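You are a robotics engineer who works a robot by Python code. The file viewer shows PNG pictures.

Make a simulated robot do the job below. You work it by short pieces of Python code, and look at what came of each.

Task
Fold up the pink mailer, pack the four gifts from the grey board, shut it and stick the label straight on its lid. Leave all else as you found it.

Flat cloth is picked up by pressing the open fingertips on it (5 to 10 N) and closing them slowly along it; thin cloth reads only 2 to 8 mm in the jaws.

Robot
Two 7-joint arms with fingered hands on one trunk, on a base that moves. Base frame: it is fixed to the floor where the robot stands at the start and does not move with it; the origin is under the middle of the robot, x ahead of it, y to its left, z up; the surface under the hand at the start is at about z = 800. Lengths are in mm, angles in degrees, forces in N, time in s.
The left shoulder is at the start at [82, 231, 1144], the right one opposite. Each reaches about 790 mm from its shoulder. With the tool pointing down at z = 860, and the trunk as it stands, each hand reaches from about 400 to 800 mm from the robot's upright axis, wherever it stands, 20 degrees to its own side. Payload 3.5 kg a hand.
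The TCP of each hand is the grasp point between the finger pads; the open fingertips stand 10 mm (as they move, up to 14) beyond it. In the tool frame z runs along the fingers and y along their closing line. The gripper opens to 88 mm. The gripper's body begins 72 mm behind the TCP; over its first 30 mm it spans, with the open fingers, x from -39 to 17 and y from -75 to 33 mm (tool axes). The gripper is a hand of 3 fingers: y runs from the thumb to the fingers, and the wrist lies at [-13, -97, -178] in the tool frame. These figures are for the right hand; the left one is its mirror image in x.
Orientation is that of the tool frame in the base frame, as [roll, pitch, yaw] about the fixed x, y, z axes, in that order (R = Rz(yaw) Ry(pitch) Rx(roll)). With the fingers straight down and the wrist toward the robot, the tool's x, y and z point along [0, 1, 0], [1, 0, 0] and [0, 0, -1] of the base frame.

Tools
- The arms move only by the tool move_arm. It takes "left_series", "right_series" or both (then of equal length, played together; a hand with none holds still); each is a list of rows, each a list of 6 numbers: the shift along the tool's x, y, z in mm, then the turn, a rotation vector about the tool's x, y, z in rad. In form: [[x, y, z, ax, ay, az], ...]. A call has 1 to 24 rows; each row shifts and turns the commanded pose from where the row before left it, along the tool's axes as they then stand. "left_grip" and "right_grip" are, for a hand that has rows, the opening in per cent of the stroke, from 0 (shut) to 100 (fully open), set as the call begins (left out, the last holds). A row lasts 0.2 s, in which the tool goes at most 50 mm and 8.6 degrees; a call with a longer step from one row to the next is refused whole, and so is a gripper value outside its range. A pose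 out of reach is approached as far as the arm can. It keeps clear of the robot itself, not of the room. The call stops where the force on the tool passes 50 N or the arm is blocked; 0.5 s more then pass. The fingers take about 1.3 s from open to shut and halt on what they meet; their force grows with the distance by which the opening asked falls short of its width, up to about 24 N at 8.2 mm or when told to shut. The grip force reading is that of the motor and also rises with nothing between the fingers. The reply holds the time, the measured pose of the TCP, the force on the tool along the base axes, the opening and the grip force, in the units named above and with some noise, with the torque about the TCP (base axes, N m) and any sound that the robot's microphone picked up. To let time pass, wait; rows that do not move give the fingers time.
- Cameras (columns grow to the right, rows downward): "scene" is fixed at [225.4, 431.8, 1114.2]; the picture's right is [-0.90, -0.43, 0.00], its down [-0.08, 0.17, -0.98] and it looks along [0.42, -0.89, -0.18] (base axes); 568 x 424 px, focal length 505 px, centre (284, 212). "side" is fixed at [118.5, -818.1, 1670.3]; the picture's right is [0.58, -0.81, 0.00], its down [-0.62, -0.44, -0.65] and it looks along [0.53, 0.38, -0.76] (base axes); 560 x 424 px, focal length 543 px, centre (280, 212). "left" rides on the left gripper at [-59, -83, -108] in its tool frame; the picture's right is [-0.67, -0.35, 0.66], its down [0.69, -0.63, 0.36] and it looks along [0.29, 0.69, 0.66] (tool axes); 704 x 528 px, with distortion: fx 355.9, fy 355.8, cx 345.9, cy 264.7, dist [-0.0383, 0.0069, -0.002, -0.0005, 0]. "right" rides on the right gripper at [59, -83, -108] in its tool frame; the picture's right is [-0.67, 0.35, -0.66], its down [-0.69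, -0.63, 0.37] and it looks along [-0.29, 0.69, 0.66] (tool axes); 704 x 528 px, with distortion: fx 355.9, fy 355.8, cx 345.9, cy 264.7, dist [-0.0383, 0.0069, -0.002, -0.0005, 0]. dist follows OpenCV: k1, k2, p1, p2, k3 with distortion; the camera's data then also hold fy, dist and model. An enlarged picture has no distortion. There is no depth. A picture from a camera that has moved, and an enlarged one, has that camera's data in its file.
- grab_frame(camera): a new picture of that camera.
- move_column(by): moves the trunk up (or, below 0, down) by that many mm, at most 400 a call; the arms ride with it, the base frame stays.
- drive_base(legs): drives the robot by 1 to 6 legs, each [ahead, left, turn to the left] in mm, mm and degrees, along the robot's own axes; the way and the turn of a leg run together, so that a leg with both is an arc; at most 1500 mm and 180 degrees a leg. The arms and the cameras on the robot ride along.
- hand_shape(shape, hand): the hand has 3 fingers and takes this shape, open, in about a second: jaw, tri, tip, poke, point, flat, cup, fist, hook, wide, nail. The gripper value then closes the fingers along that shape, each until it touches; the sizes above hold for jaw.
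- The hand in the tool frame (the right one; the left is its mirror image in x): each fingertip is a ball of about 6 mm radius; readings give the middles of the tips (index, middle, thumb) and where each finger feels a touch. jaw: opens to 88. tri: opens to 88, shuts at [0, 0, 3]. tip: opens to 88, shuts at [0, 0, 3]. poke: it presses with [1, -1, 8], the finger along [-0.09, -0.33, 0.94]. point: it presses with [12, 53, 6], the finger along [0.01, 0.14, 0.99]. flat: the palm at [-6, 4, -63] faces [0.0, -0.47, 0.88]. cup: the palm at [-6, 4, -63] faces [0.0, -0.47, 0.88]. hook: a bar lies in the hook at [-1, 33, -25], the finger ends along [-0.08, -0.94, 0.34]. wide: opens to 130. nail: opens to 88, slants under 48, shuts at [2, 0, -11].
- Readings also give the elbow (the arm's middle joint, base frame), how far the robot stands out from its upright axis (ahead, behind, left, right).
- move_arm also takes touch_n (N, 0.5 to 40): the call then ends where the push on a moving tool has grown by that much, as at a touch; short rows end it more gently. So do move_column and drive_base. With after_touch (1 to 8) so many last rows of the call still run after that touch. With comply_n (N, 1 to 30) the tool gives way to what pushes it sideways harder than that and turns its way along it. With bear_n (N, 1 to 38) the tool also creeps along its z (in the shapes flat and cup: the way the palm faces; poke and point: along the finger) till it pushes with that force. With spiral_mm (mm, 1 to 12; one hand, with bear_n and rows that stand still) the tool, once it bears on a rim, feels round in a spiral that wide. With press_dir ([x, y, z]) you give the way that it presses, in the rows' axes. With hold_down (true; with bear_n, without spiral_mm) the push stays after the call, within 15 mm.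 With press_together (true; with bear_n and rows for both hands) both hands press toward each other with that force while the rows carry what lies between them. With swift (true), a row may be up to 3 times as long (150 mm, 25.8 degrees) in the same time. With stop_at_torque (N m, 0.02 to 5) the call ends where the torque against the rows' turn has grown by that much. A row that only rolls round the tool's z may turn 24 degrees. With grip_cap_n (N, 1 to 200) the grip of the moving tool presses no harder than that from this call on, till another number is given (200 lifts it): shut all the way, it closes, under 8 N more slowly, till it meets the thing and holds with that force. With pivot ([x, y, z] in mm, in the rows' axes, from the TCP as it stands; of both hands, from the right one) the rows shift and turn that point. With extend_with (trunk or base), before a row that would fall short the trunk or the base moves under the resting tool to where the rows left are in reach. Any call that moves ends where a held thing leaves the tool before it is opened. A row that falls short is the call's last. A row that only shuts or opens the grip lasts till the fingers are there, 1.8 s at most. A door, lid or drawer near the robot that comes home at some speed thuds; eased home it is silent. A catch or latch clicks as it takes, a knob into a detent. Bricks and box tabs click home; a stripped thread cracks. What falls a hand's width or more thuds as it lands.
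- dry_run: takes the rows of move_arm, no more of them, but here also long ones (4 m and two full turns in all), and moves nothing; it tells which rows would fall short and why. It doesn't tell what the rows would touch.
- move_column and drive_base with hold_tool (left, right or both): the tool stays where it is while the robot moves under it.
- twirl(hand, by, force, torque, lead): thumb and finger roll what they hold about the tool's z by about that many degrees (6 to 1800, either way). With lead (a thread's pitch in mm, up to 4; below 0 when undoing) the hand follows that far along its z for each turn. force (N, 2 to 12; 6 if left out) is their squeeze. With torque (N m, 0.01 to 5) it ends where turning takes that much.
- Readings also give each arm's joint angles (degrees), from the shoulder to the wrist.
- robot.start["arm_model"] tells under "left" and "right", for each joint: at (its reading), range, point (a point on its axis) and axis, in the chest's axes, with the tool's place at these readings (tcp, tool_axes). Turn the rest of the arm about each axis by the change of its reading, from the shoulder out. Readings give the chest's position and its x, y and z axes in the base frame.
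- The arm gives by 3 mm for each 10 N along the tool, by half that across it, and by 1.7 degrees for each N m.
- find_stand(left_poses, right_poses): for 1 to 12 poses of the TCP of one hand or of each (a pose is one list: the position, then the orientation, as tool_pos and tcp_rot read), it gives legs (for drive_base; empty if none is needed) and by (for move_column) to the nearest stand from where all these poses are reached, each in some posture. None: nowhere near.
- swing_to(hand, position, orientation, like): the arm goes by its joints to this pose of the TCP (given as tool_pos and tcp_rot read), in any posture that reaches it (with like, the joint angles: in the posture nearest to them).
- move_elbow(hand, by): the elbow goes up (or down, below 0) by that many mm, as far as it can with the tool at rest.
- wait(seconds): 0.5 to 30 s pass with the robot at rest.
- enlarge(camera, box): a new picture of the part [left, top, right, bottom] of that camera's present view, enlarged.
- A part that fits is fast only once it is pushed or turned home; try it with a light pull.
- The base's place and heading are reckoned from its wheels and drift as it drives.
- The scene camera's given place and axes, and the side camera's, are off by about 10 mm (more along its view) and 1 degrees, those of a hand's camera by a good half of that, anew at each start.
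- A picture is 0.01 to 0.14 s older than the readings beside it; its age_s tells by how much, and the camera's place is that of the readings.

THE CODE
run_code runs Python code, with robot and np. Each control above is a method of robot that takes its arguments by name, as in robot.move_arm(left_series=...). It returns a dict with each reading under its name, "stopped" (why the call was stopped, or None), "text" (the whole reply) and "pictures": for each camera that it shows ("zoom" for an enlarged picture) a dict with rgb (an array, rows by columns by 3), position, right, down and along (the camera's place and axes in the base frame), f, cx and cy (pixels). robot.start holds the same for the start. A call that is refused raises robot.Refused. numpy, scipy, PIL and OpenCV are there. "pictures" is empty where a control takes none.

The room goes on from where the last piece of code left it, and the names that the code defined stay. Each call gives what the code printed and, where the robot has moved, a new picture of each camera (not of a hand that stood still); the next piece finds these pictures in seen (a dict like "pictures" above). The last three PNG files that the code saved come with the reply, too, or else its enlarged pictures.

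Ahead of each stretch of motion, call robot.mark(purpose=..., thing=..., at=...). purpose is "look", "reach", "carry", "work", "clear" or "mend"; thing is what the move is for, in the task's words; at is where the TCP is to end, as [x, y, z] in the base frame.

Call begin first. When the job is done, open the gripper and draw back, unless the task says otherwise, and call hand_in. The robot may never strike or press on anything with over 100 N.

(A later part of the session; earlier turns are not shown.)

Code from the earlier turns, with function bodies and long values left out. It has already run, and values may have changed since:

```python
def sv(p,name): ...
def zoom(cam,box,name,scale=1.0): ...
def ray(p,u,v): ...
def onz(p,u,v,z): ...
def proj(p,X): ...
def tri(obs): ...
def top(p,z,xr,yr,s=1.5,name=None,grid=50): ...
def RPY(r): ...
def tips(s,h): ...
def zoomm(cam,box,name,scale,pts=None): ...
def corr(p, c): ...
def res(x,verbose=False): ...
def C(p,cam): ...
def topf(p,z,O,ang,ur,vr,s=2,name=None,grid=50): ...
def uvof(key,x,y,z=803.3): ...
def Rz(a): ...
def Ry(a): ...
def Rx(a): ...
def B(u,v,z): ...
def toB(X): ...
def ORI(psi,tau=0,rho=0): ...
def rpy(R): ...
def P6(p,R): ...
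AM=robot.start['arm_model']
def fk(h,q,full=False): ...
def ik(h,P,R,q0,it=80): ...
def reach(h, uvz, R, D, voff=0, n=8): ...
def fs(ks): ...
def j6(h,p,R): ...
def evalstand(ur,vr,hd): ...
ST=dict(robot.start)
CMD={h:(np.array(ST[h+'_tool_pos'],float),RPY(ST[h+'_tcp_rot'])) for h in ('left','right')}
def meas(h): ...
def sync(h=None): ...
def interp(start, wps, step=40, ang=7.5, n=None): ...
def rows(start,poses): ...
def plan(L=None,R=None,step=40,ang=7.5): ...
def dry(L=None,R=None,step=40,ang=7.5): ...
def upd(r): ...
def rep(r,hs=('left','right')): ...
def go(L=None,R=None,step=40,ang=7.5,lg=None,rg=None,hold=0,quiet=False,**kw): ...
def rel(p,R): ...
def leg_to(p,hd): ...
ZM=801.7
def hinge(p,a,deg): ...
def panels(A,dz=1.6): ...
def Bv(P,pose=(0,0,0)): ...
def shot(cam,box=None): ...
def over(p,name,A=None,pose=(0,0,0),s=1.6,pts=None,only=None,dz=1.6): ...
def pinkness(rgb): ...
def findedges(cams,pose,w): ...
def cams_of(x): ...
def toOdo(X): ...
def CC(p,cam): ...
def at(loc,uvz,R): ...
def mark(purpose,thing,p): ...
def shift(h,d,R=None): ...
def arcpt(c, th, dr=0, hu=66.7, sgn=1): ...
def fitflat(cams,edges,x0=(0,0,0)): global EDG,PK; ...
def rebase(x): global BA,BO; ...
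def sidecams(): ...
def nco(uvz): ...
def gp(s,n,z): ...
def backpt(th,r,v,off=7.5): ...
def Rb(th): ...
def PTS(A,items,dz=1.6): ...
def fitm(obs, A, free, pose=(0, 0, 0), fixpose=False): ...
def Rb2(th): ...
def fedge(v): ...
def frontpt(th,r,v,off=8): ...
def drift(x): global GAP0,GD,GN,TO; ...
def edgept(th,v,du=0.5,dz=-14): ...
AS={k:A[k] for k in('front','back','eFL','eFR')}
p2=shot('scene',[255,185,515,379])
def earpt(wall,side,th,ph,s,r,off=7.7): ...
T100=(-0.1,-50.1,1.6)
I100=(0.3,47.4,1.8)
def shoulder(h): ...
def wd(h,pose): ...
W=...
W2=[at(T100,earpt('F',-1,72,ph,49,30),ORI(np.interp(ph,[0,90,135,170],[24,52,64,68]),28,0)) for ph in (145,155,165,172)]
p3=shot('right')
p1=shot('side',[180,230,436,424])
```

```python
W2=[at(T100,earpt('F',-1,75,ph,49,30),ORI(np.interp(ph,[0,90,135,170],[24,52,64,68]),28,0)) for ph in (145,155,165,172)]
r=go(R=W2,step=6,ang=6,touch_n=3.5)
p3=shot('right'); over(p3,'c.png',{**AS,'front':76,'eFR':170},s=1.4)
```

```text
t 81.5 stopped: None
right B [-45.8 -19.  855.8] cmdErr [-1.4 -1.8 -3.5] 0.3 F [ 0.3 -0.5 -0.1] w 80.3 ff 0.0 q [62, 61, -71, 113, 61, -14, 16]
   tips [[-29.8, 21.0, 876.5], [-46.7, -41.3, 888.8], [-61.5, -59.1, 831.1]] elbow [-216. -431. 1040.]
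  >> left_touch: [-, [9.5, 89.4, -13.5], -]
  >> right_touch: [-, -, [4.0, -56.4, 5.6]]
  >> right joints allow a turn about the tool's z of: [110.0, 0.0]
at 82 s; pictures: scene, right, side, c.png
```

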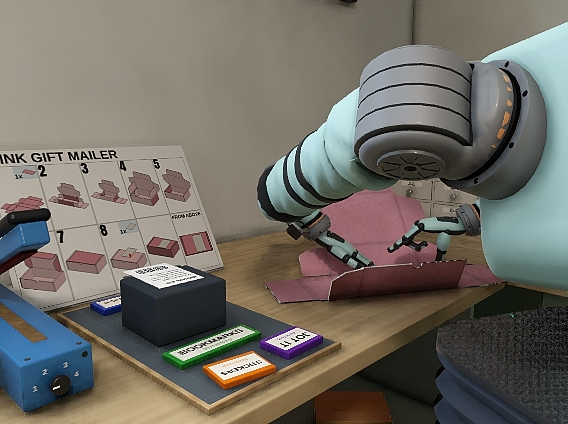

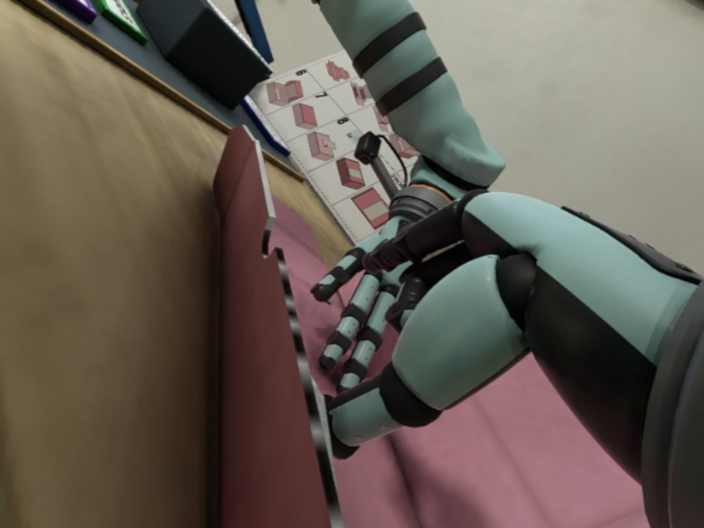

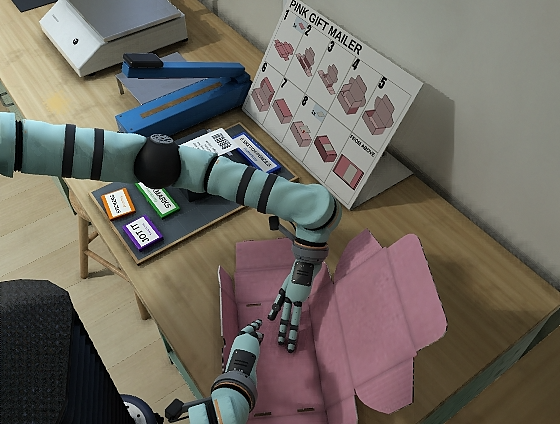

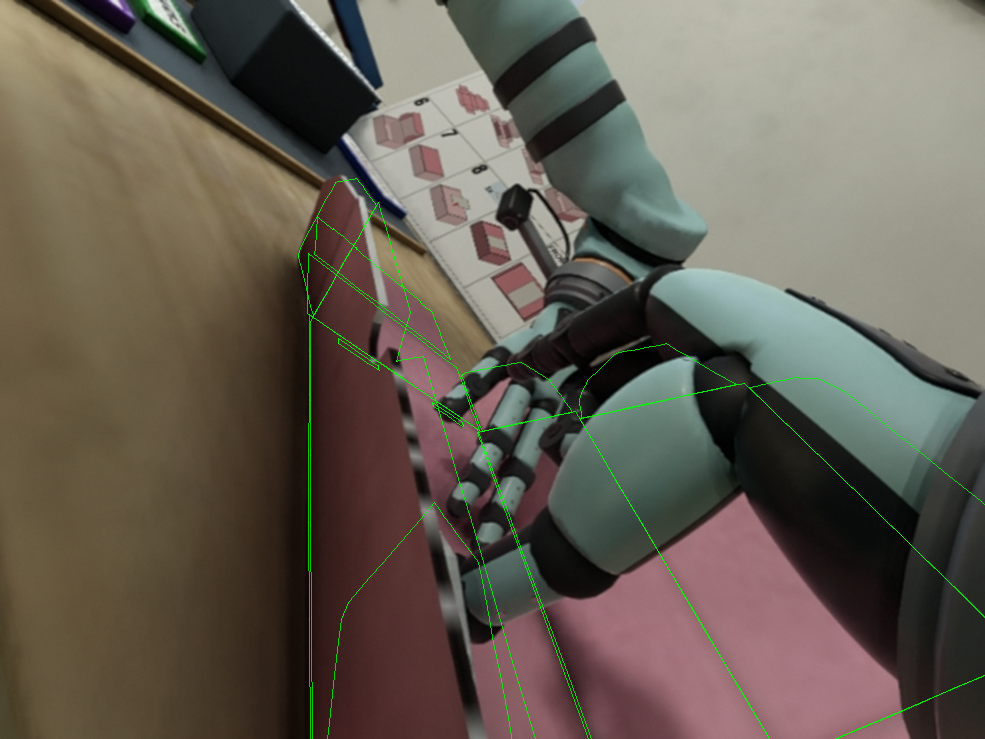

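```python
W=[at(T100,(-45,-66,870),ORI(66,20,0)), at(I100,(20,-30,905),ORI(62,8,0)), at(I100,(75,-165,898),ORI(55,-3,0)), at(I100,(108,-188,862),ORI(52,-6,0)), at(I100,(117,-180,841),ORI(52,-6,0)), at(I100,(115,-153,840),ORI(52,-6,0))]
Wf=[]
for ph in (0,25,50,75,100,125,145,160,172):
    th=np.interp(ph,[0,50,90,130,172],[68,64,55,50,46]); rr=np.interp(ph,[0,90,172],[38,27,25])
    Wf.append(at(I100,earpt('B',-1,th,ph,46,rr),ORI(np.interp(ph,[0,90,172],[52,58,58]),np.interp(ph,[0,90,172],[-6,3,6]),0)))
for w in W+Wf: print(toB(w[0]+w[1]@I100).round(0),toB(w[0]+w[1]@T100).round(0),toB(j6('right',*w)).round(0),round(wd('right',w)))
r=dry(R=W+Wf)
```

```text
[ -8.  18. 903.] [-45. -66. 870.] [ -76. -167. 1023.] 386
[ 20. -30. 905.] [ -25. -115.  892.] [ -47. -184. 1063.] 404
[  75. -165.  898.] [  19. -245.  903.] [   8. -283. 1085.] 456
[ 108. -188.  862.] [  49. -265.  872.] [  42. -294. 1056.] 493
[ 117. -180.  841.] [  58. -257.  851.] [  51. -286. 1035.] 504
[ 115. -153.  840.] [  56. -230.  850.] [  49. -259. 1034.] 500
[  88. -151.  834.] [  29. -228.  844.] [  22. -257. 1028.] 475
[  70. -150.  839.] [  12. -229.  845.] [   1. -265. 1027.] 455
[  53. -140.  844.] [  -2. -221.  846.] [ -16. -264. 1026.] 438
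[  46. -124.  849.] [  -7. -206.  846.] [ -24. -256. 1024.] 430
[  45. -105.  851.] [  -6. -187.  845.] [ -26. -243. 1022.] 429
[ 51. -85. 849.] [  -0. -168.  842.] [ -22. -225. 1017.] 434
[ 59. -72. 843.] [   8. -154.  834.] [ -14. -214. 1009.] 444
[ 67. -64. 836.] [  16. -147.  827.] [  -7. -208. 1001.] 453
[ 74. -61. 829.] [  23. -143.  819.] [  -1. -205.  993.] 461
every row is in reach
right fingertips at the last pose, as now bent (base frame): [[455.0, -674.0, 827.0], [402.0, -688.0, 862.0], [360.0, -686.0, 818.0]]
at 84 s; pictures: scene, side
```

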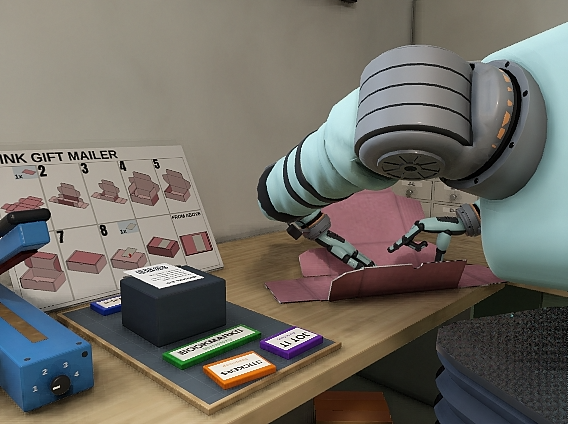

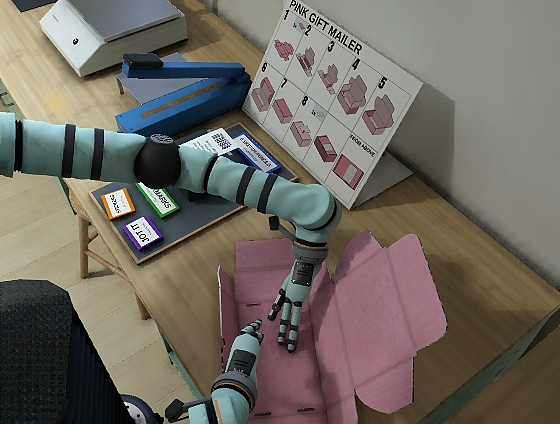

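```python
W=[at(T100,(-47,-68,862),ORI(67,23,0)), at(T100,(-32,-100,892),ORI(64,12,0)), at(I100,(75,-160,902),ORI(55,-3,0)), at(I100,(108,-188,864),ORI(52,-6,0)), at(I100,(117,-180,843),ORI(52,-6,0)), at(I100,(115,-155,841),ORI(52,-6,0))]
mark('reach','back right ear of the mailer',W[-1][0])
r=go(R=W,step=28,ang=6)
p3=shot('right'); over(p3,'c.png',{**AS,'eFR':82},s=1.4)
p2=shot('scene',[255,185,515,379]); over(p2,'b.png',{**AS,'eFR':82},s=1.4)
```

```text
t 87.8 stopped: None
right B [  84.3 -191.1  844.1] cmdErr [-2.   1.1 -3.6] 0.3 F [-0.6  0.5 -0.3] w 84.9 ff 0.1 q [85, 63, -88, 81, 118, -47, -7]
   tips [[113.3, -153.8, 837.0], [90.9, -194.8, 883.3], [54.2, -230.5, 847.9]] elbow [-183. -408. 1130.]
  >> left_touch: [-, [8.8, 89.6, -13.3], -]
  >> right joints allow a turn about the tool's z of: [150.0, -60.0]
at 88 s; pictures: scene, right, side, c.png, b.png
```

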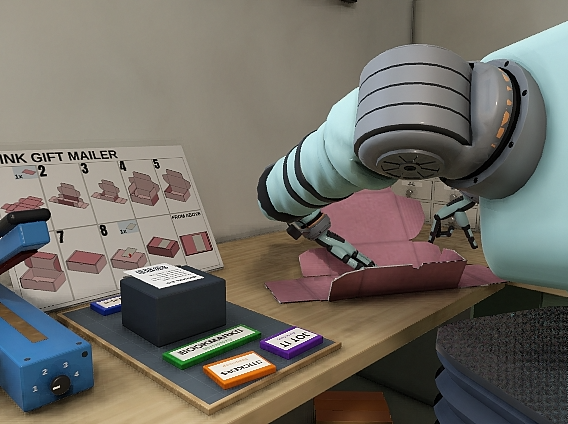

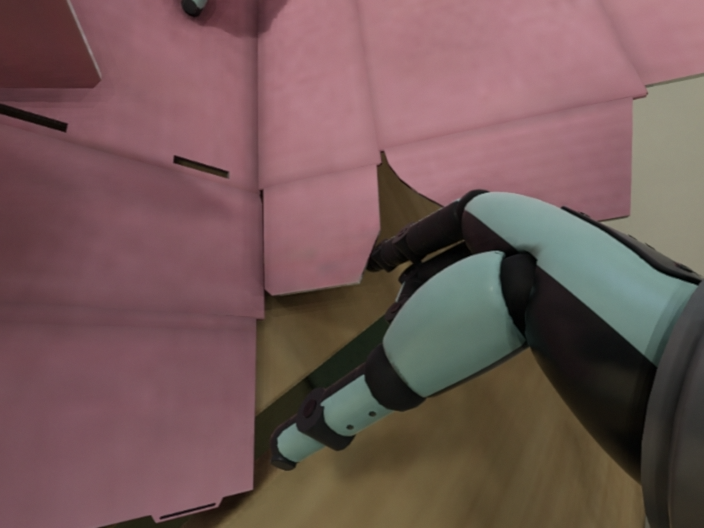

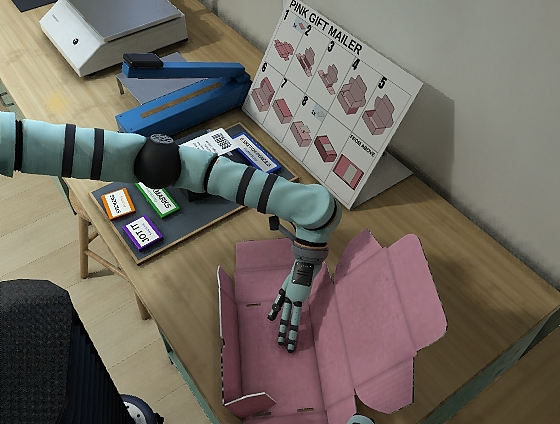

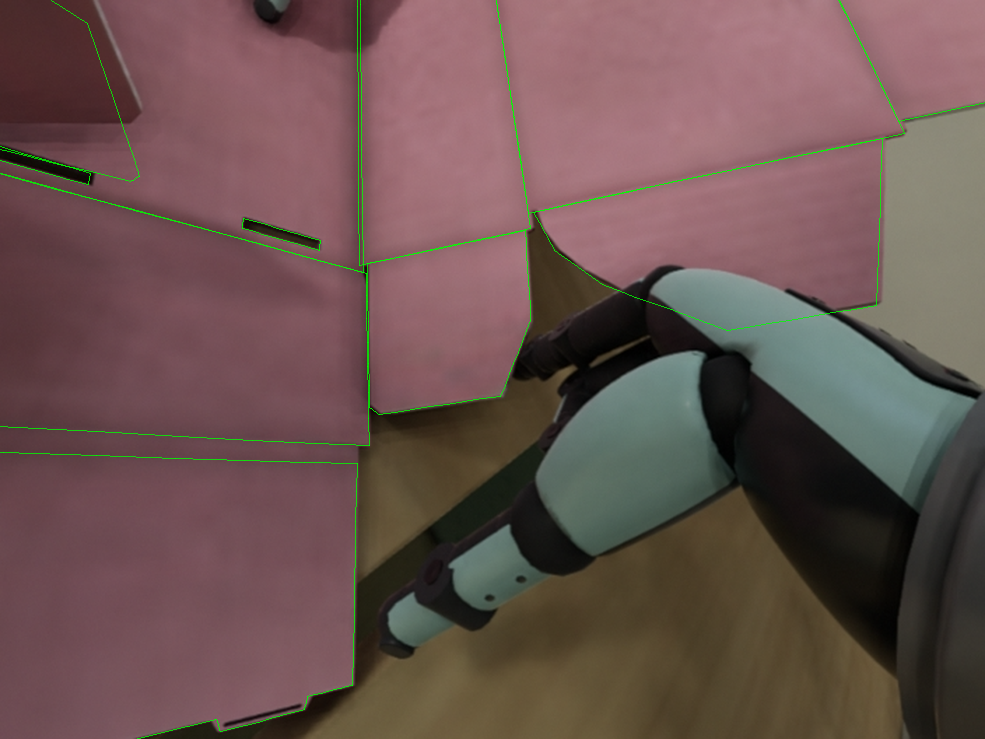

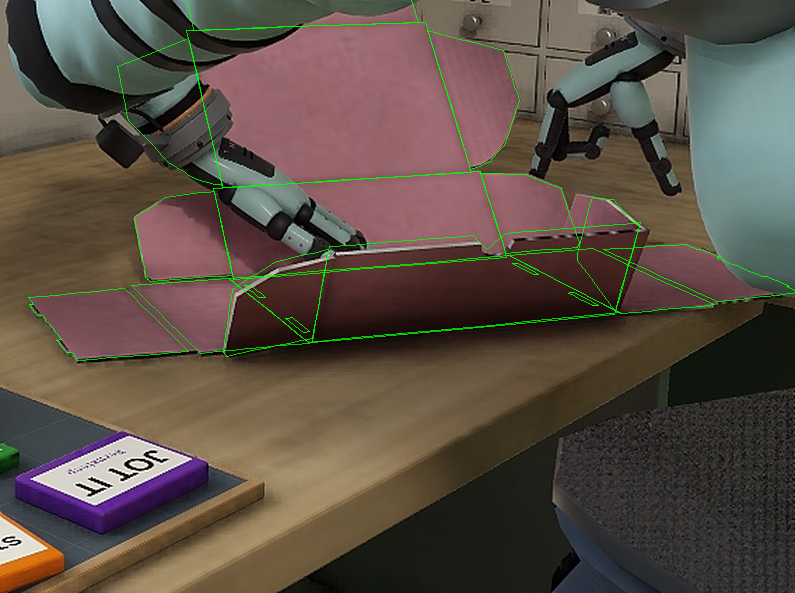

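```python
Wf=[]
for ph in (0,25,50,75,100,125,145,160):
    th=np.interp(ph,[0,50,90,130,172],[68,64,55,50,46]); rr=np.interp(ph,[0,90,172],[39,28,26])
    Wf.append(at(I100,earpt('B',-1,th,ph,46,rr),ORI(np.interp(ph,[0,90,172],[52,58,58]),np.interp(ph,[0,90,172],[-6,3,3]),0)))
mark('work','back right ear of the mailer',Wf[-1][0])
r=go(R=Wf,step=16,ang=6)
AS.update(front=68,eFR=88)
p3=shot('right'); over(p3,'c.png',{**AS,'eBR':160,'back':48},s=1.4)
p2=shot('scene',[255,185,515,379]); over(p2,'b.png',{**AS,'eBR':160,'back':48},s=1.4)
```

```text
t 91.3 stopped: None
right B [  41.9 -103.3  832.4] cmdErr [-0.9  1.4 -3.5] 0.2 F [-0.7 -0.6 -0.3] w 82.2 ff 0.0 q [83, 61, -89, 94, 99, -31, 3]
   tips [[67.7, -61.2, 833.4], [45.3, -111.5, 871.3], [16.1, -145.6, 828.2]] elbow [-181. -401. 1121.]
  >> left_touch: [-, [9.4, 88.0, -12.7], -]
  >> right_touch: [[-3.6, 54.4, 4.7], -, -]
  >> right joints allow a turn about the tool's z of: [0.0, -230.0]
at 91 s; pictures: scene, right, side, c.png, b.png
```

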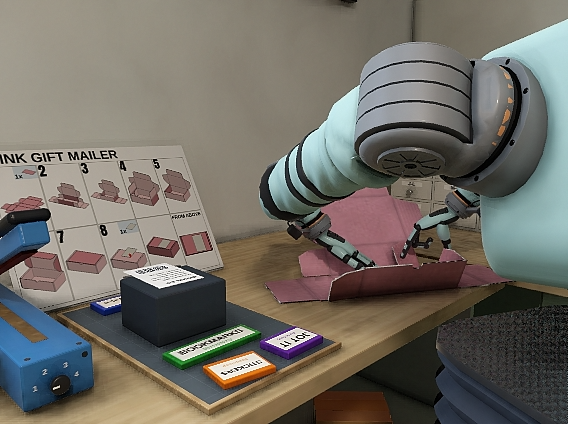

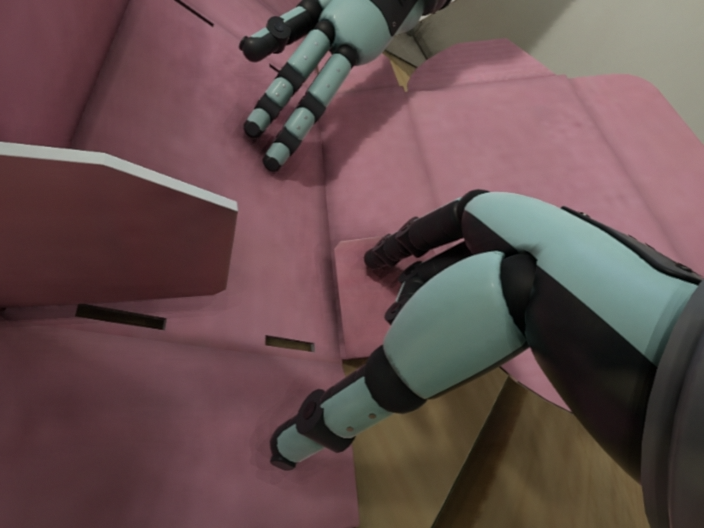

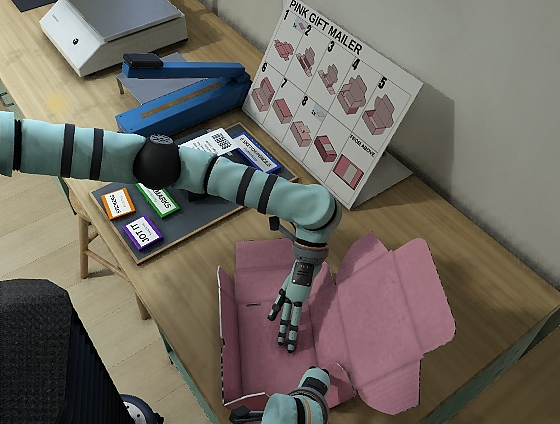

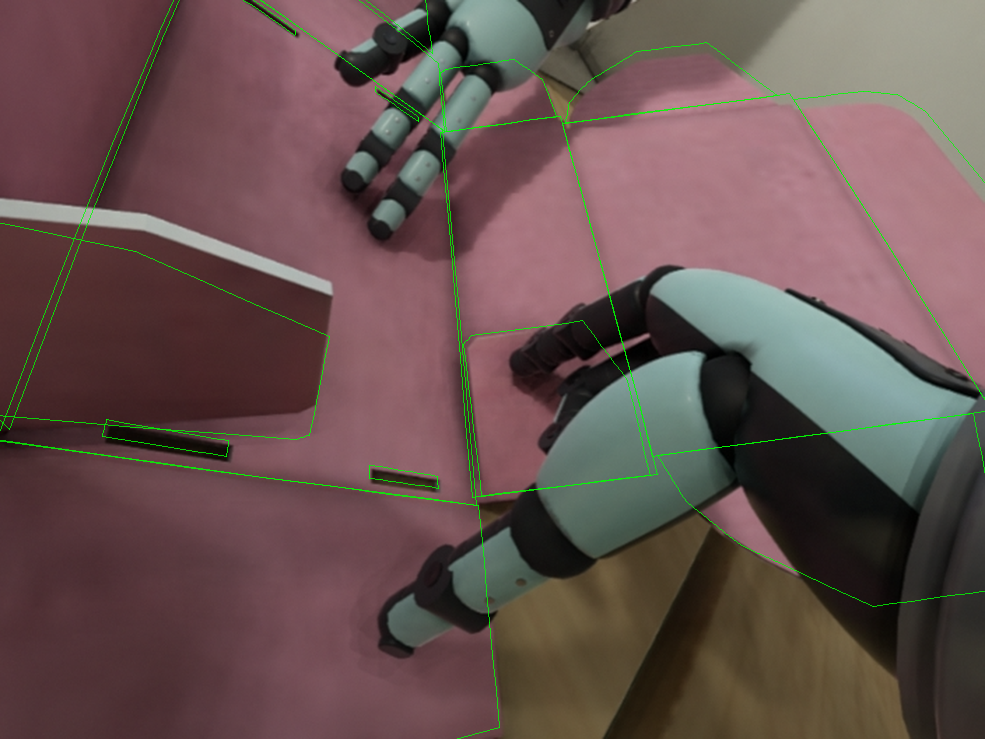

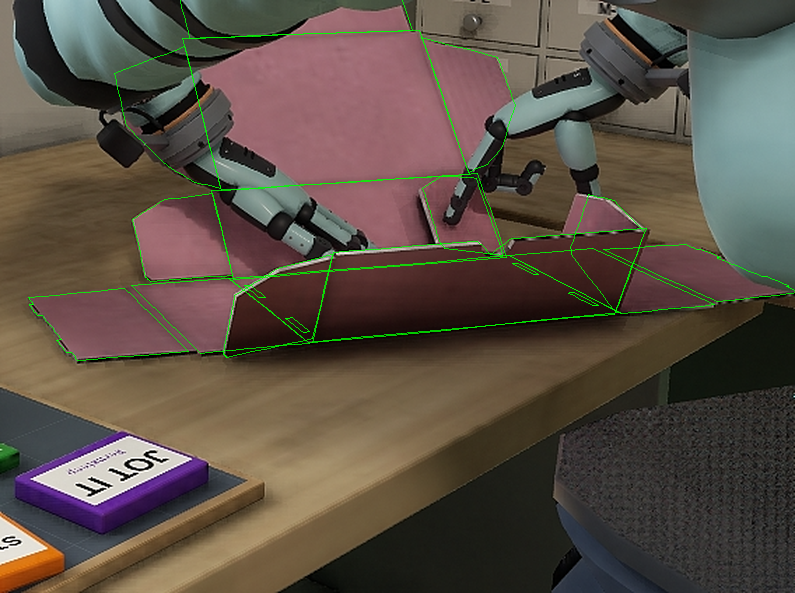

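```python
obs=[(p3,1.4,[(('eFR',-131,-141.5,-1),(146,229)),(('eFR',-117.5,-167,-1),(331,294)),(('eFR',-117.5,-167,1),(332,283)),(('eFR',-131,-141.5,1),(146,214)),(('eFR',-70,-164,-1),(298,412)),(('floor',21.6,-103.7),(370,479)),(('floor',49.1,-103.7),(439,491)),(('floor',-21.6,-103.7),(229,459)),(('floor',-49.1,-103.7),(103,439)),(('eBR',73.5,-167,-1),(473,339)),(('eBR',70,-105,-1),(478,502))]),
 (p2,1.4,[(('front',-135.3,-105),(648,231)),(('front',-135.3,105),(333,255)),(('eFR',-117.5,-167),(578,195)),(('lid',265,-98),(421,35))])]
x,A=fitm(obs,{**AS,'eBR':160,'back':48},['front','eFR','eBR','back'])
```

```text
pose [1.25, -0.89, -0.51] {'front': 67.5, 'eFR': 98.6, 'eBR': 162.0, 'back': 46.3} res [1.3, 0.7, 1.0, 1.0, 0.2, 0.8, 0.4, 0.5, 0.1, 0.7, 1.7, 1.6, 1.8, 1.8, 1.3]
at 91 s; pictures: none, as the robot has not moved
```

```python
AS.update(front=67.5,eFR=98,eBR=92,back=48)
JS=(0,-0.5,3)
for rho,tau in ((10,8),(20,8),(28,10)):
    Rp=ORI(0,tau,rho)
    W=[at(I100,(60,-68,868),ORI(58,1,0)), at(I100,(45,-66,903),ORI(50,0,2)), at(JS,(-66,-76,902),ORI(4,tau,rho))]
    Wd=[at(JS,(-67.5,-66,846),Rp)]
    print(rho,tau,[round(wd('right',w)) for w in W+Wd]); r=dry(R=W+Wd)
print(AM['right']['range'],AM['left']['range'])
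```

```text
10 8 [446, 417, 290, 309]
every row is in reach
right fingertips at the last pose, as now bent (base frame): [[392.0, -605.0, 852.0], [344.0, -571.0, 883.0], [328.0, -531.0, 839.0]]
20 8 [446, 417, 286, 303]
every row is in reach
right fingertips at the last pose, as now bent (base frame): [[392.0, -605.0, 852.0], [339.0, -576.0, 880.0], [328.0, -531.0, 839.0]]
28 10 [446, 417, 283, 301]
every row is in reach
right fingertips at the last pose, as now bent (base frame): [[391.0, -605.0, 853.0], [335.0, -579.0, 876.0], [328.0, -531.0, 837.0]]
[[-66.0, 170.0], [-23.0, 147.0], [-147.0, 147.0], [2.0, 144.0], [-164.0, 164.0], [-164.0, 164.0], [-172.0, 172.0]] [[-66.0, 170.0], [-23.0, 147.0], [-147.0, 147.0], [2.0, 144.0], [-164.0, 164.0], [-164.0, 164.0], [-172.0, 172.0]]
at 91 s; pictures: scene, side
```

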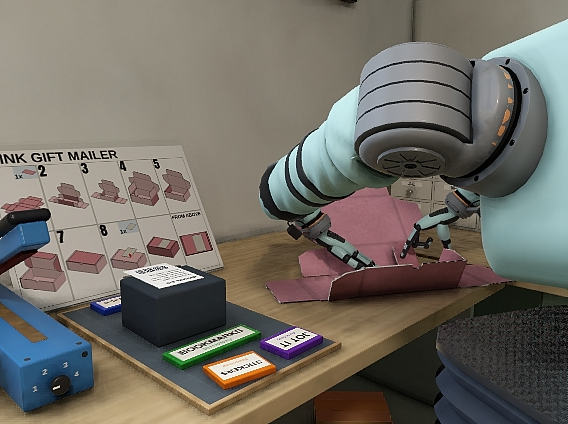

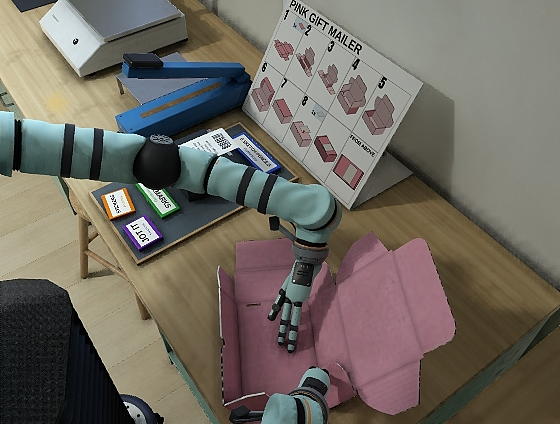

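```python
Rp=ORI(0,8,15)
W=[at(I100,(60,-68,868),ORI(58,1,0)), at(I100,(45,-66,903),ORI(50,0,2)), at(JS,(-68,-70,900),ORI(3,8,15))]
Wd=[at(JS,(-70,-62,865),Rp),at(JS,(-67.7,-61,846),Rp)]
mark('clear','back right ear of the mailer',W[1][0])
r=go(R=W[:2],step=25,ang=7,quiet=True)
mark('reach','front wall of the mailer',Wd[-1][0])
r=go(R=W[2:],step=35,ang=8)
r=robot.hand_shape(shape='jaw',hand='right'); upd(r); rep(r,['right'])
p3=shot('right'); over(p3,'c.png',AS,s=1.4)
p1=shot('side',[180,230,436,424]); over(p1,'a.png',AS,s=1.4)
```

```text
t 94.7 stopped: None
right B [-68.  -71.5 899.7] cmdErr [-0.1 -0.7 -3.2] 0.2 F [ 0.8 -0.1 -0.3] w 85.7 ff 0.1 q [85, 64, -86, 137, 53, -84, 136]
   tips [[-20.2, -68.8, 904.2], [-75.1, -89.1, 934.8], [-116.9, -74.3, 891.1]] elbow [-186. -415. 1131.]
  >> left_touch: [-, [9.5, 88.5, -14.4], -]
  >> right joints allow a turn about the tool's z of: [30.0, -340.0]
t 95.6 stopped: None
right B [-68.1 -71.6 899.7] cmdErr [-0.2 -0.8 -3.2] 0.2 F [-0.7 -0.3 -0.4] w 87.0 ff 0.1 q [85, 64, -86, 136, 53, -84, 136]
   tips [[-19.8, -63.8, 905.8], [-22.1, -76.6, 900.1], [-117.0, -74.4, 891.1]] elbow [-186. -415. 1131.]
  >> left_touch: [-, [8.3, 89.6, -14.4], -]
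at 96 s; pictures: scene, right, side, c.png, a.png
```

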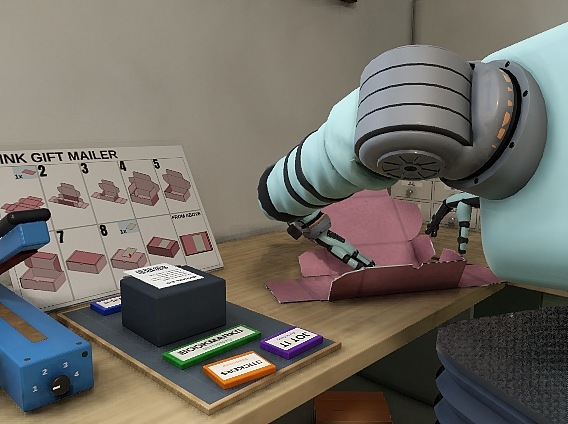

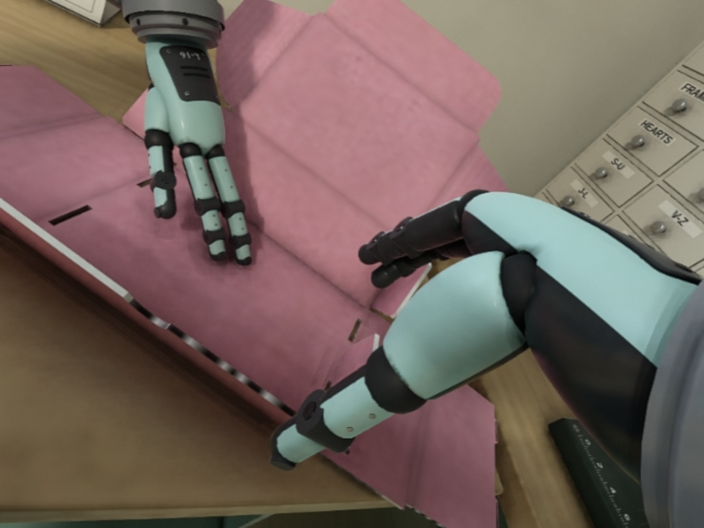

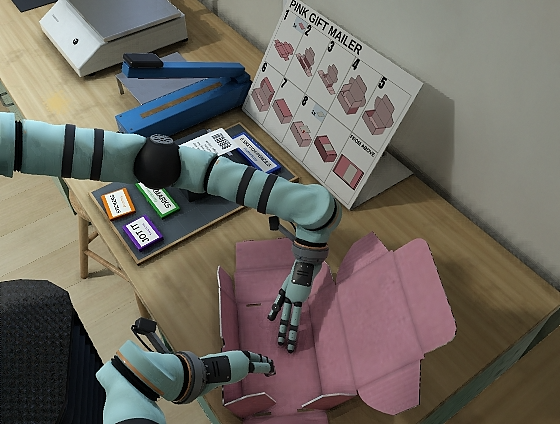

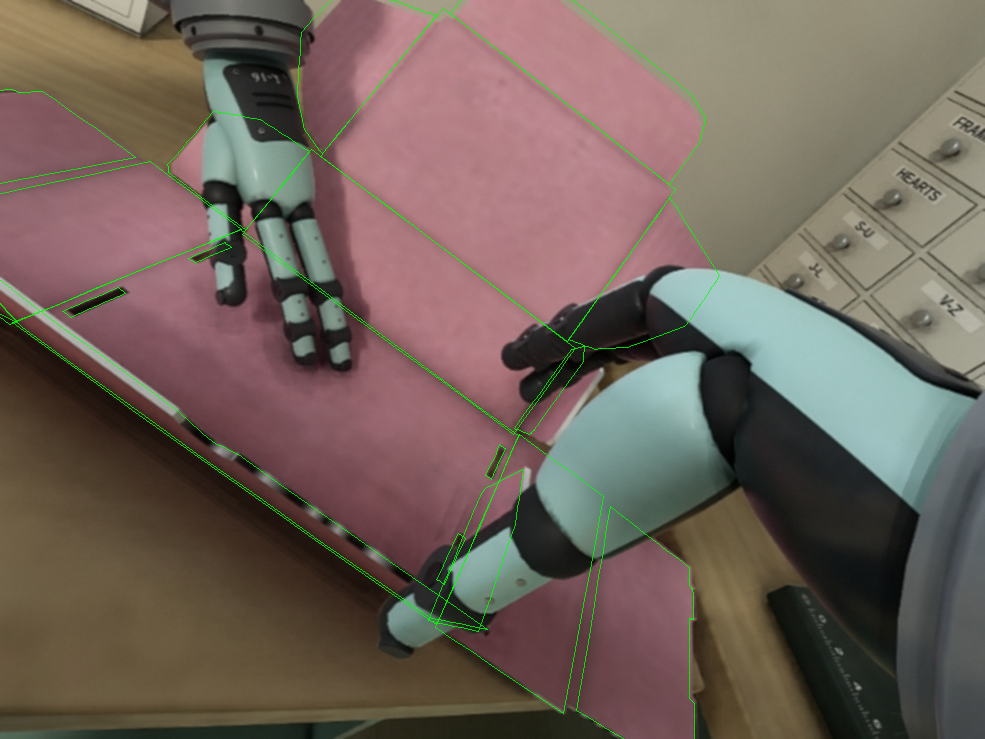

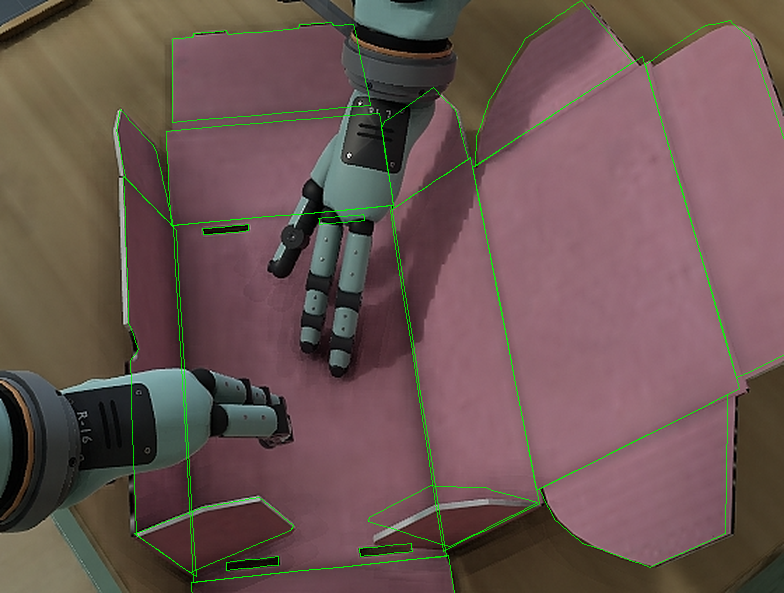

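```python
sync('right'); AS.update(eBR=81,back=47)
r=go(R=Wd,rg=62,step=16,ang=6)
mark('work','front wall of the mailer',Wd[-1][0])
r=go(R=[Wd[-1]],rg=0)
p3=shot('right'); over(p3,'c.png',{**AS,'front':88},s=1.4)
```

```text
t 97.2 stopped: None
right B [-66.6 -59.9 848.4] cmdErr [ 1.1  1.8 -0.5] 0.1 F [ 0.2 -0.3  0.2] w 54.1 ff 0.1 q [78, 57, -88, 132, 45, -88, 142]
   tips [[-34.3, -54.8, 851.5], [-33.4, -67.2, 847.6], [-100.2, -59.6, 839.7]] elbow [-177. -393. 1085.]
  >> left_touch: [-, [9.4, 89.5, -13.7], -]
  >> right joints allow a turn about the tool's z of: [30.0, -340.0]
t 100.3 stopped: None
right B [-66.6 -59.5 848.3] cmdErr [ 1.   2.3 -0.6] 0.1 F [ 1.1  0.1 -0.3] w 0.1 ff 23.7 q [78, 57, -88, 132, 45, -88, 142]
   tips [[-66.6, -54.2, 846.8], [-65.6, -67.6, 843.6], [-76.0, -59.1, 845.0]] elbow [-174. -392. 1086.]
  >> left_touch: [-, [8.5, 89.1, -12.2], -]
  >> right_touch: [[5.4, -3.2, 2.8], [-8.9, -2.6, 3.3], [0.0, -5.9, 1.3]]
  >> right joints allow a turn about the tool's z of: [30.0, -340.0]
at 100 s; pictures: scene, right, side, c.png
```

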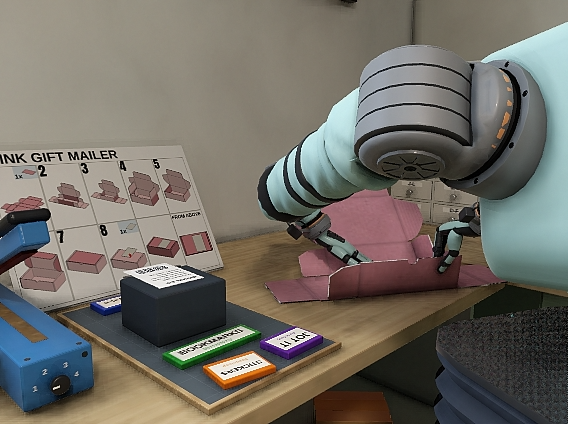

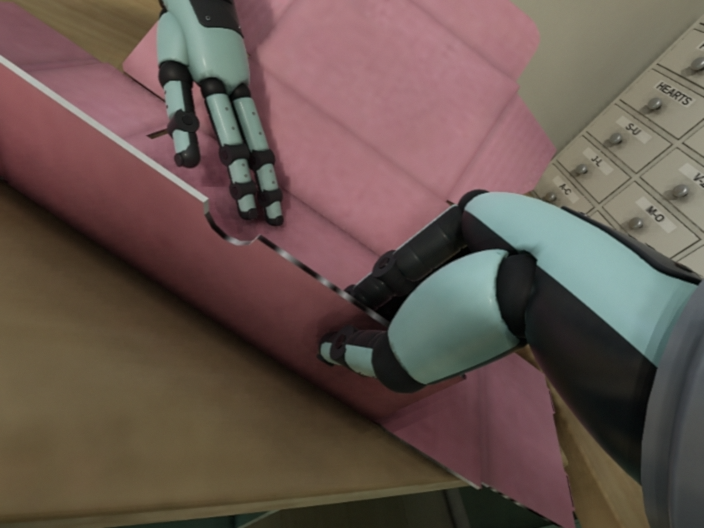

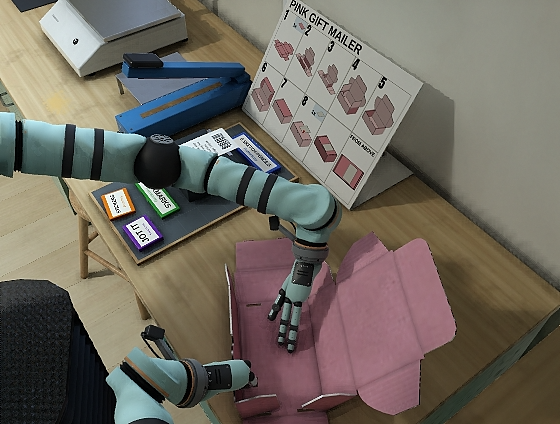

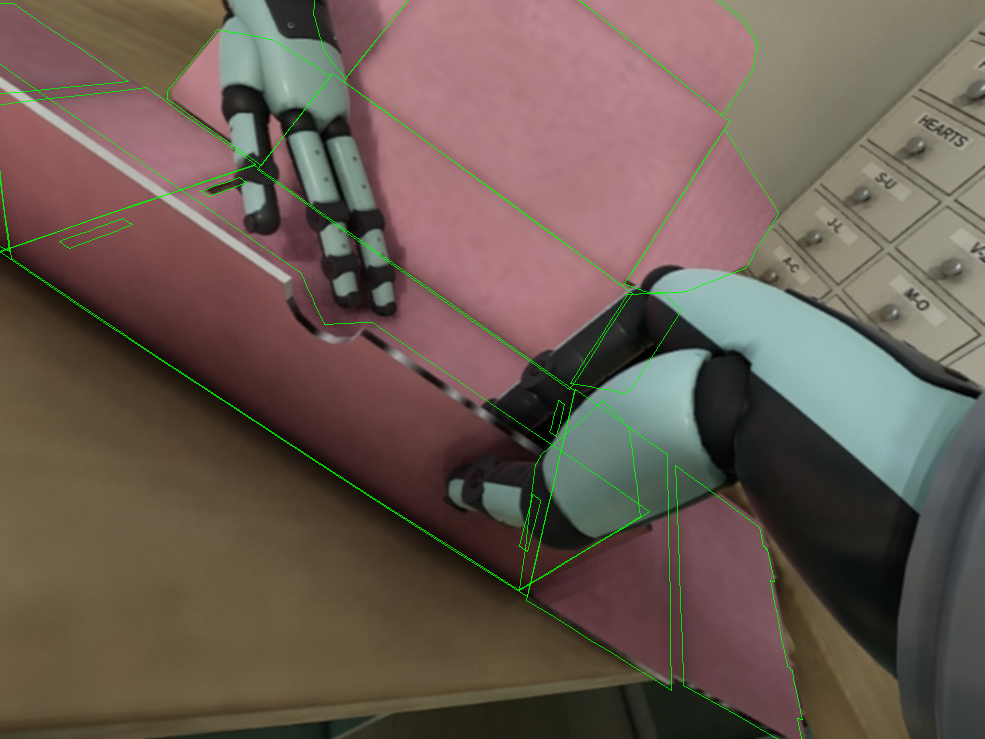

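```python
sync('right')
P=shift('right',(3.3,0,-1.5)); dn=P[1].T@[0,0,-1]
r=go(R=[P],hold=5,bear_n=11,press_dir=[float(a) for a in dn],hold_down=True)
print([l for l in r['text'].split('\n') if 'press' in l or 'moment' in l])
p3=shot('right'); over(p3,'c.png',{**AS,'front':88},s=1.4)
p4=shot('left'); over(p4,'d.png',{**AS,'front':88},s=1.4)
```

```text
t 101.8 stopped: None
right B [-65.3 -59.4 848.6] cmdErr [-2.   0.1  1.8] 0.1 F [-2.1  0.2  9.2] w 0.1 ff 24.0 q [77, 57, -87, 131, 45, -87, 141]
   tips [[-65.9, -54.0, 846.8], [-65.4, -68.2, 842.9], [-74.8, -59.0, 845.3]] elbow [-177. -393. 1086.]
  >> left_touch: [-, [9.2, 88.8, -13.7], -]
  >> right_touch: [[5.0, -4.6, 2.7], [-9.7, -5.0, 2.8], [0.0, -7.3, 1.9]]
  >> right joints allow a turn about the tool's z of: [30.0, -340.0]
['left_still pressing with: 15', 'left_moment: [-0.6, 1.25, 0.13]', 'right_still pressing with: 11', 'right_moment: [0.05, 0.04, 0.0]']
at 102 s; pictures: scene, side, c.png, d.png
```

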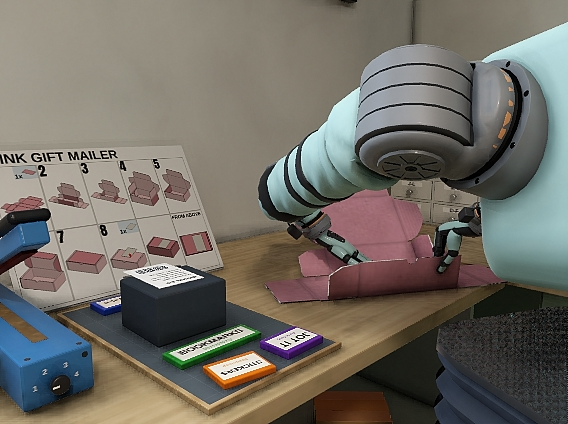

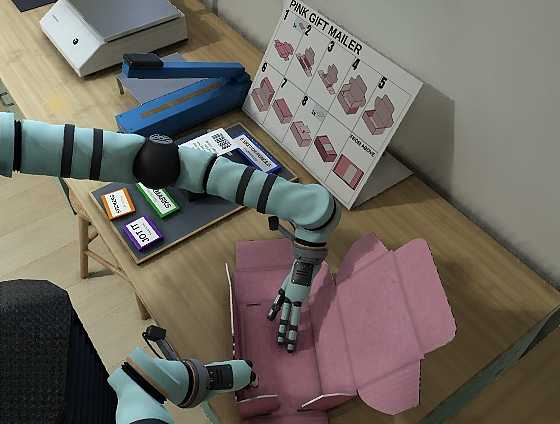

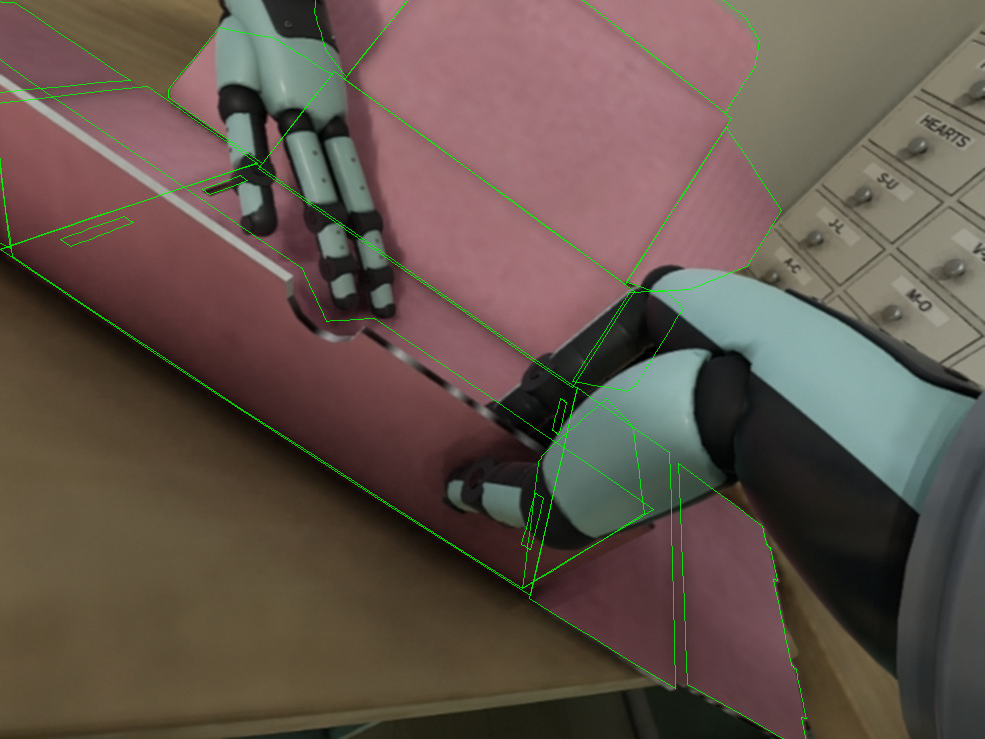

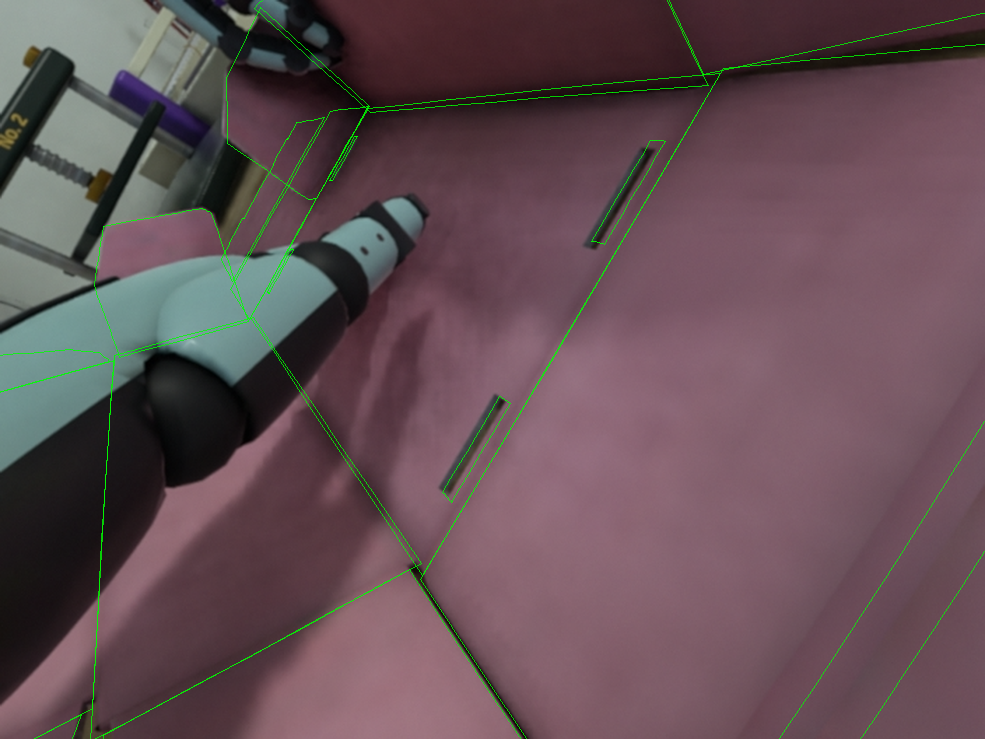

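```python
AS.update(front=85)
sync('left')
def body(h,pose,shape='open'):
    p,R=pose; m=1 if h=='right' else -1
    L=[((59*m,-83,-108),28),((-13*m,-97,-178),50),((-8*m,-55,-125),38),((-5*m,-5,-85),28),((0,22,-60),18),((0,-35,-55),18)]
    if shape=='open': L+=[((0,48,2),8),((0,38,-30),12),((0,-50,2),8),((0,-42,-25),10)]
    if shape=='shut': L+=[((0,0,3),14),((0,22,-25),18),((0,-22,-25),12)]
    if shape=='flat': L+=[((0,85,-12),16),((0,50,-35),18),((38*m,45,-38),9)]
    return np.array([p+R@np.array(a,float) for a,b in L]),np.array([b for a,b in L])
def gapLR(pl,pr,sl='open',sr='shut'):
    a,ra=body('left',pl,sl); b,rb=body('right',pr,sr)
    D=np.linalg.norm(a[:,None]-b[None],axis=2)-ra[:,None]-rb[None]; i=np.unravel_index(D.argmin(),D.shape); return round(D.min()),i
WL0=[shift('left',(0,0,26)),(B(15,112,885),ORI(-85,10,0)),at(T100,(-108,153,888),ORI(-26,24,0))]
WL1=[at(T100,(-106,154,842),ORI(-22,28,0)), at(T100,earpt('F',1,85,-8,49,30,12),ORI(-22,28,0))]
WL2=[at(T100,earpt('F',1,85,ph,49,30),ORI(-np.interp(ph,[0,90,135,170],[24,48,58,62]),28,0)) for ph in (5,25,45,65,85,105,125,145,157,166)]
for w in WL0: print(toB(w[0]).round(0),round(wd('left',w)),gapLR(w,CMD['right'],'flat'))
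for w in WL1+WL2: print(toB(w[0]+w[1]@T100).round(0),toB(w[0]+w[1]@I100).round(0),round(wd('left',w)),gapLR(w,CMD['right']))
r=dry(L=WL0+WL1+WL2)
```

```text
[ 43.  91. 815.] 574 (76, (np.int64(6), np.int64(7)))
[ 15. 112. 885.] 494 (90, (np.int64(6), np.int64(7)))
[-67. 133. 910.] 284 (113, (np.int64(0), np.int64(0)))
[-106.  154.  842.] [-26. 122. 888.] 300 (112, (np.int64(0), np.int64(0)))
[-88. 152. 830.] [ -8. 120. 876.] 321 (109, (np.int64(0), np.int64(0)))
[-73. 154. 831.] [  5. 118. 877.] 336 (116, (np.int64(0), np.int64(0)))
[-56. 153. 833.] [ 19. 109. 878.] 355 (123, (np.int64(0), np.int64(0)))
[-40. 145. 834.] [ 30.  95. 880.] 375 (126, (np.int64(0), np.int64(0)))
[-28. 133. 835.] [ 37.  76. 881.] 392 (124, (np.int64(0), np.int64(0)))
[-21. 117. 836.] [ 38.  55. 881.] 407 (120, (np.int64(0), np.int64(0)))
[-20. 100. 836.] [ 34.  33. 881.] 416 (101, (np.int64(6), np.int64(7)))
[-25.  83. 835.] [ 24.  12. 881.] 420 (79, (np.int64(6), np.int64(7)))
[-35.  69. 835.] [ 10.  -4. 880.] 419 (57, (np.int64(6), np.int64(7)))
[-43.  63. 834.] [ -0. -12. 879.] 415 (45, (np.int64(6), np.int64(7)))
[-50.  59. 833.] [ -9. -16. 879.] 411 (36, (np.int64(6), np.int64(7)))
every row is in reach
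left fingertips at the last pose, as now bent (base frame): [[415.0, -597.0, 902.0], [429.0, -613.0, 901.0], [408.0, -552.0, 902.0]]
at 102 s; pictures: scene, side
```

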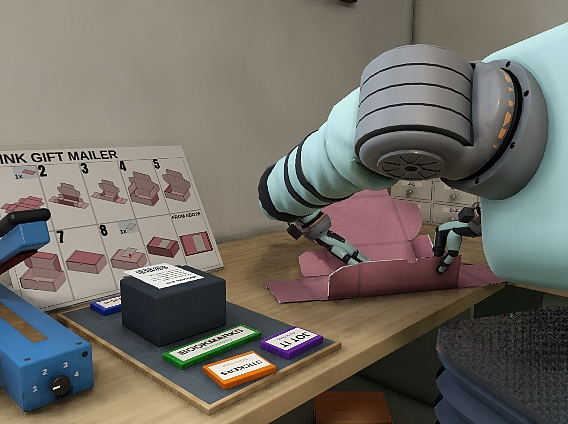

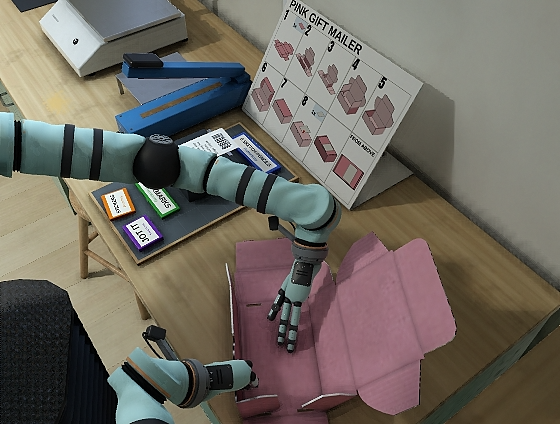

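```python
mark('clear','floor of the mailer',WL0[0][0])
r=go(L=WL0[:1],step=13,quiet=True)
mark('reach','front left ear of the mailer',WL1[-1][0])
r=go(L=WL0[1:],step=35,ang=8)
r=robot.hand_shape(shape='nail',hand='left'); upd(r); rep(r)
p4=shot('left'); over(p4,'d.png',AS,s=1.4)
p1=shot('side',[180,230,436,424]); over(p1,'a.png',AS,s=1.4)
```

```text
t 105.7 stopped: None
left B [-68.5 129.9 905.3] cmdErr [-1.1 -3.4 -4.5] 2.5 F [ 0.2 -1.   0.4] w 0.0 ff 0.1 q [40, 54, -40, 135, 41, -74, 67]
   tips [[-14.3, 89.8, 956.5], [0.5, 103.5, 951.4], [-59.6, 84.9, 958.1]] elbow [-329.  461.  968.]
  >> right_touch: [[5.3, -4.4, 2.6], [-8.7, -4.3, 2.4], [0.0, -7.0, 2.3]]
  >> left joints allow a turn about the tool's z of: [290.0, -90.0]
t 106.6 stopped: None
left B [-68.5 129.9 905.1] cmdErr [-1.1 -3.4 -4.7] 2.5 F [-1.2 -0.6 -0.1] w 84.1 ff 0.1 q [40, 54, -40, 135, 41, -74, 67]
   tips [[-27.3, 107.1, 924.0], [-81.2, 143.1, 938.2], [-106.6, 139.0, 883.6]] elbow [-329.  461.  968.]
right B [-64.6 -59.3 846.6] cmdErr [ 0.8  0.1 -2. ] 0.1 F [-1.7 -0.9 10.4] w 0.1 ff 23.5 q [77, 57, -87, 131, 45, -87, 141]
   tips [[-65.1, -53.8, 844.8], [-64.6, -66.9, 841.5], [-74.0, -58.8, 843.3]] elbow [-179. -397. 1084.]
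  >> right_touch: [[5.0, -4.1, 2.0], [-8.8, -4.4, 2.3], [1.2, -7.2, 2.4]]
at 107 s; pictures: scene, left, side, d.png, a.png
```

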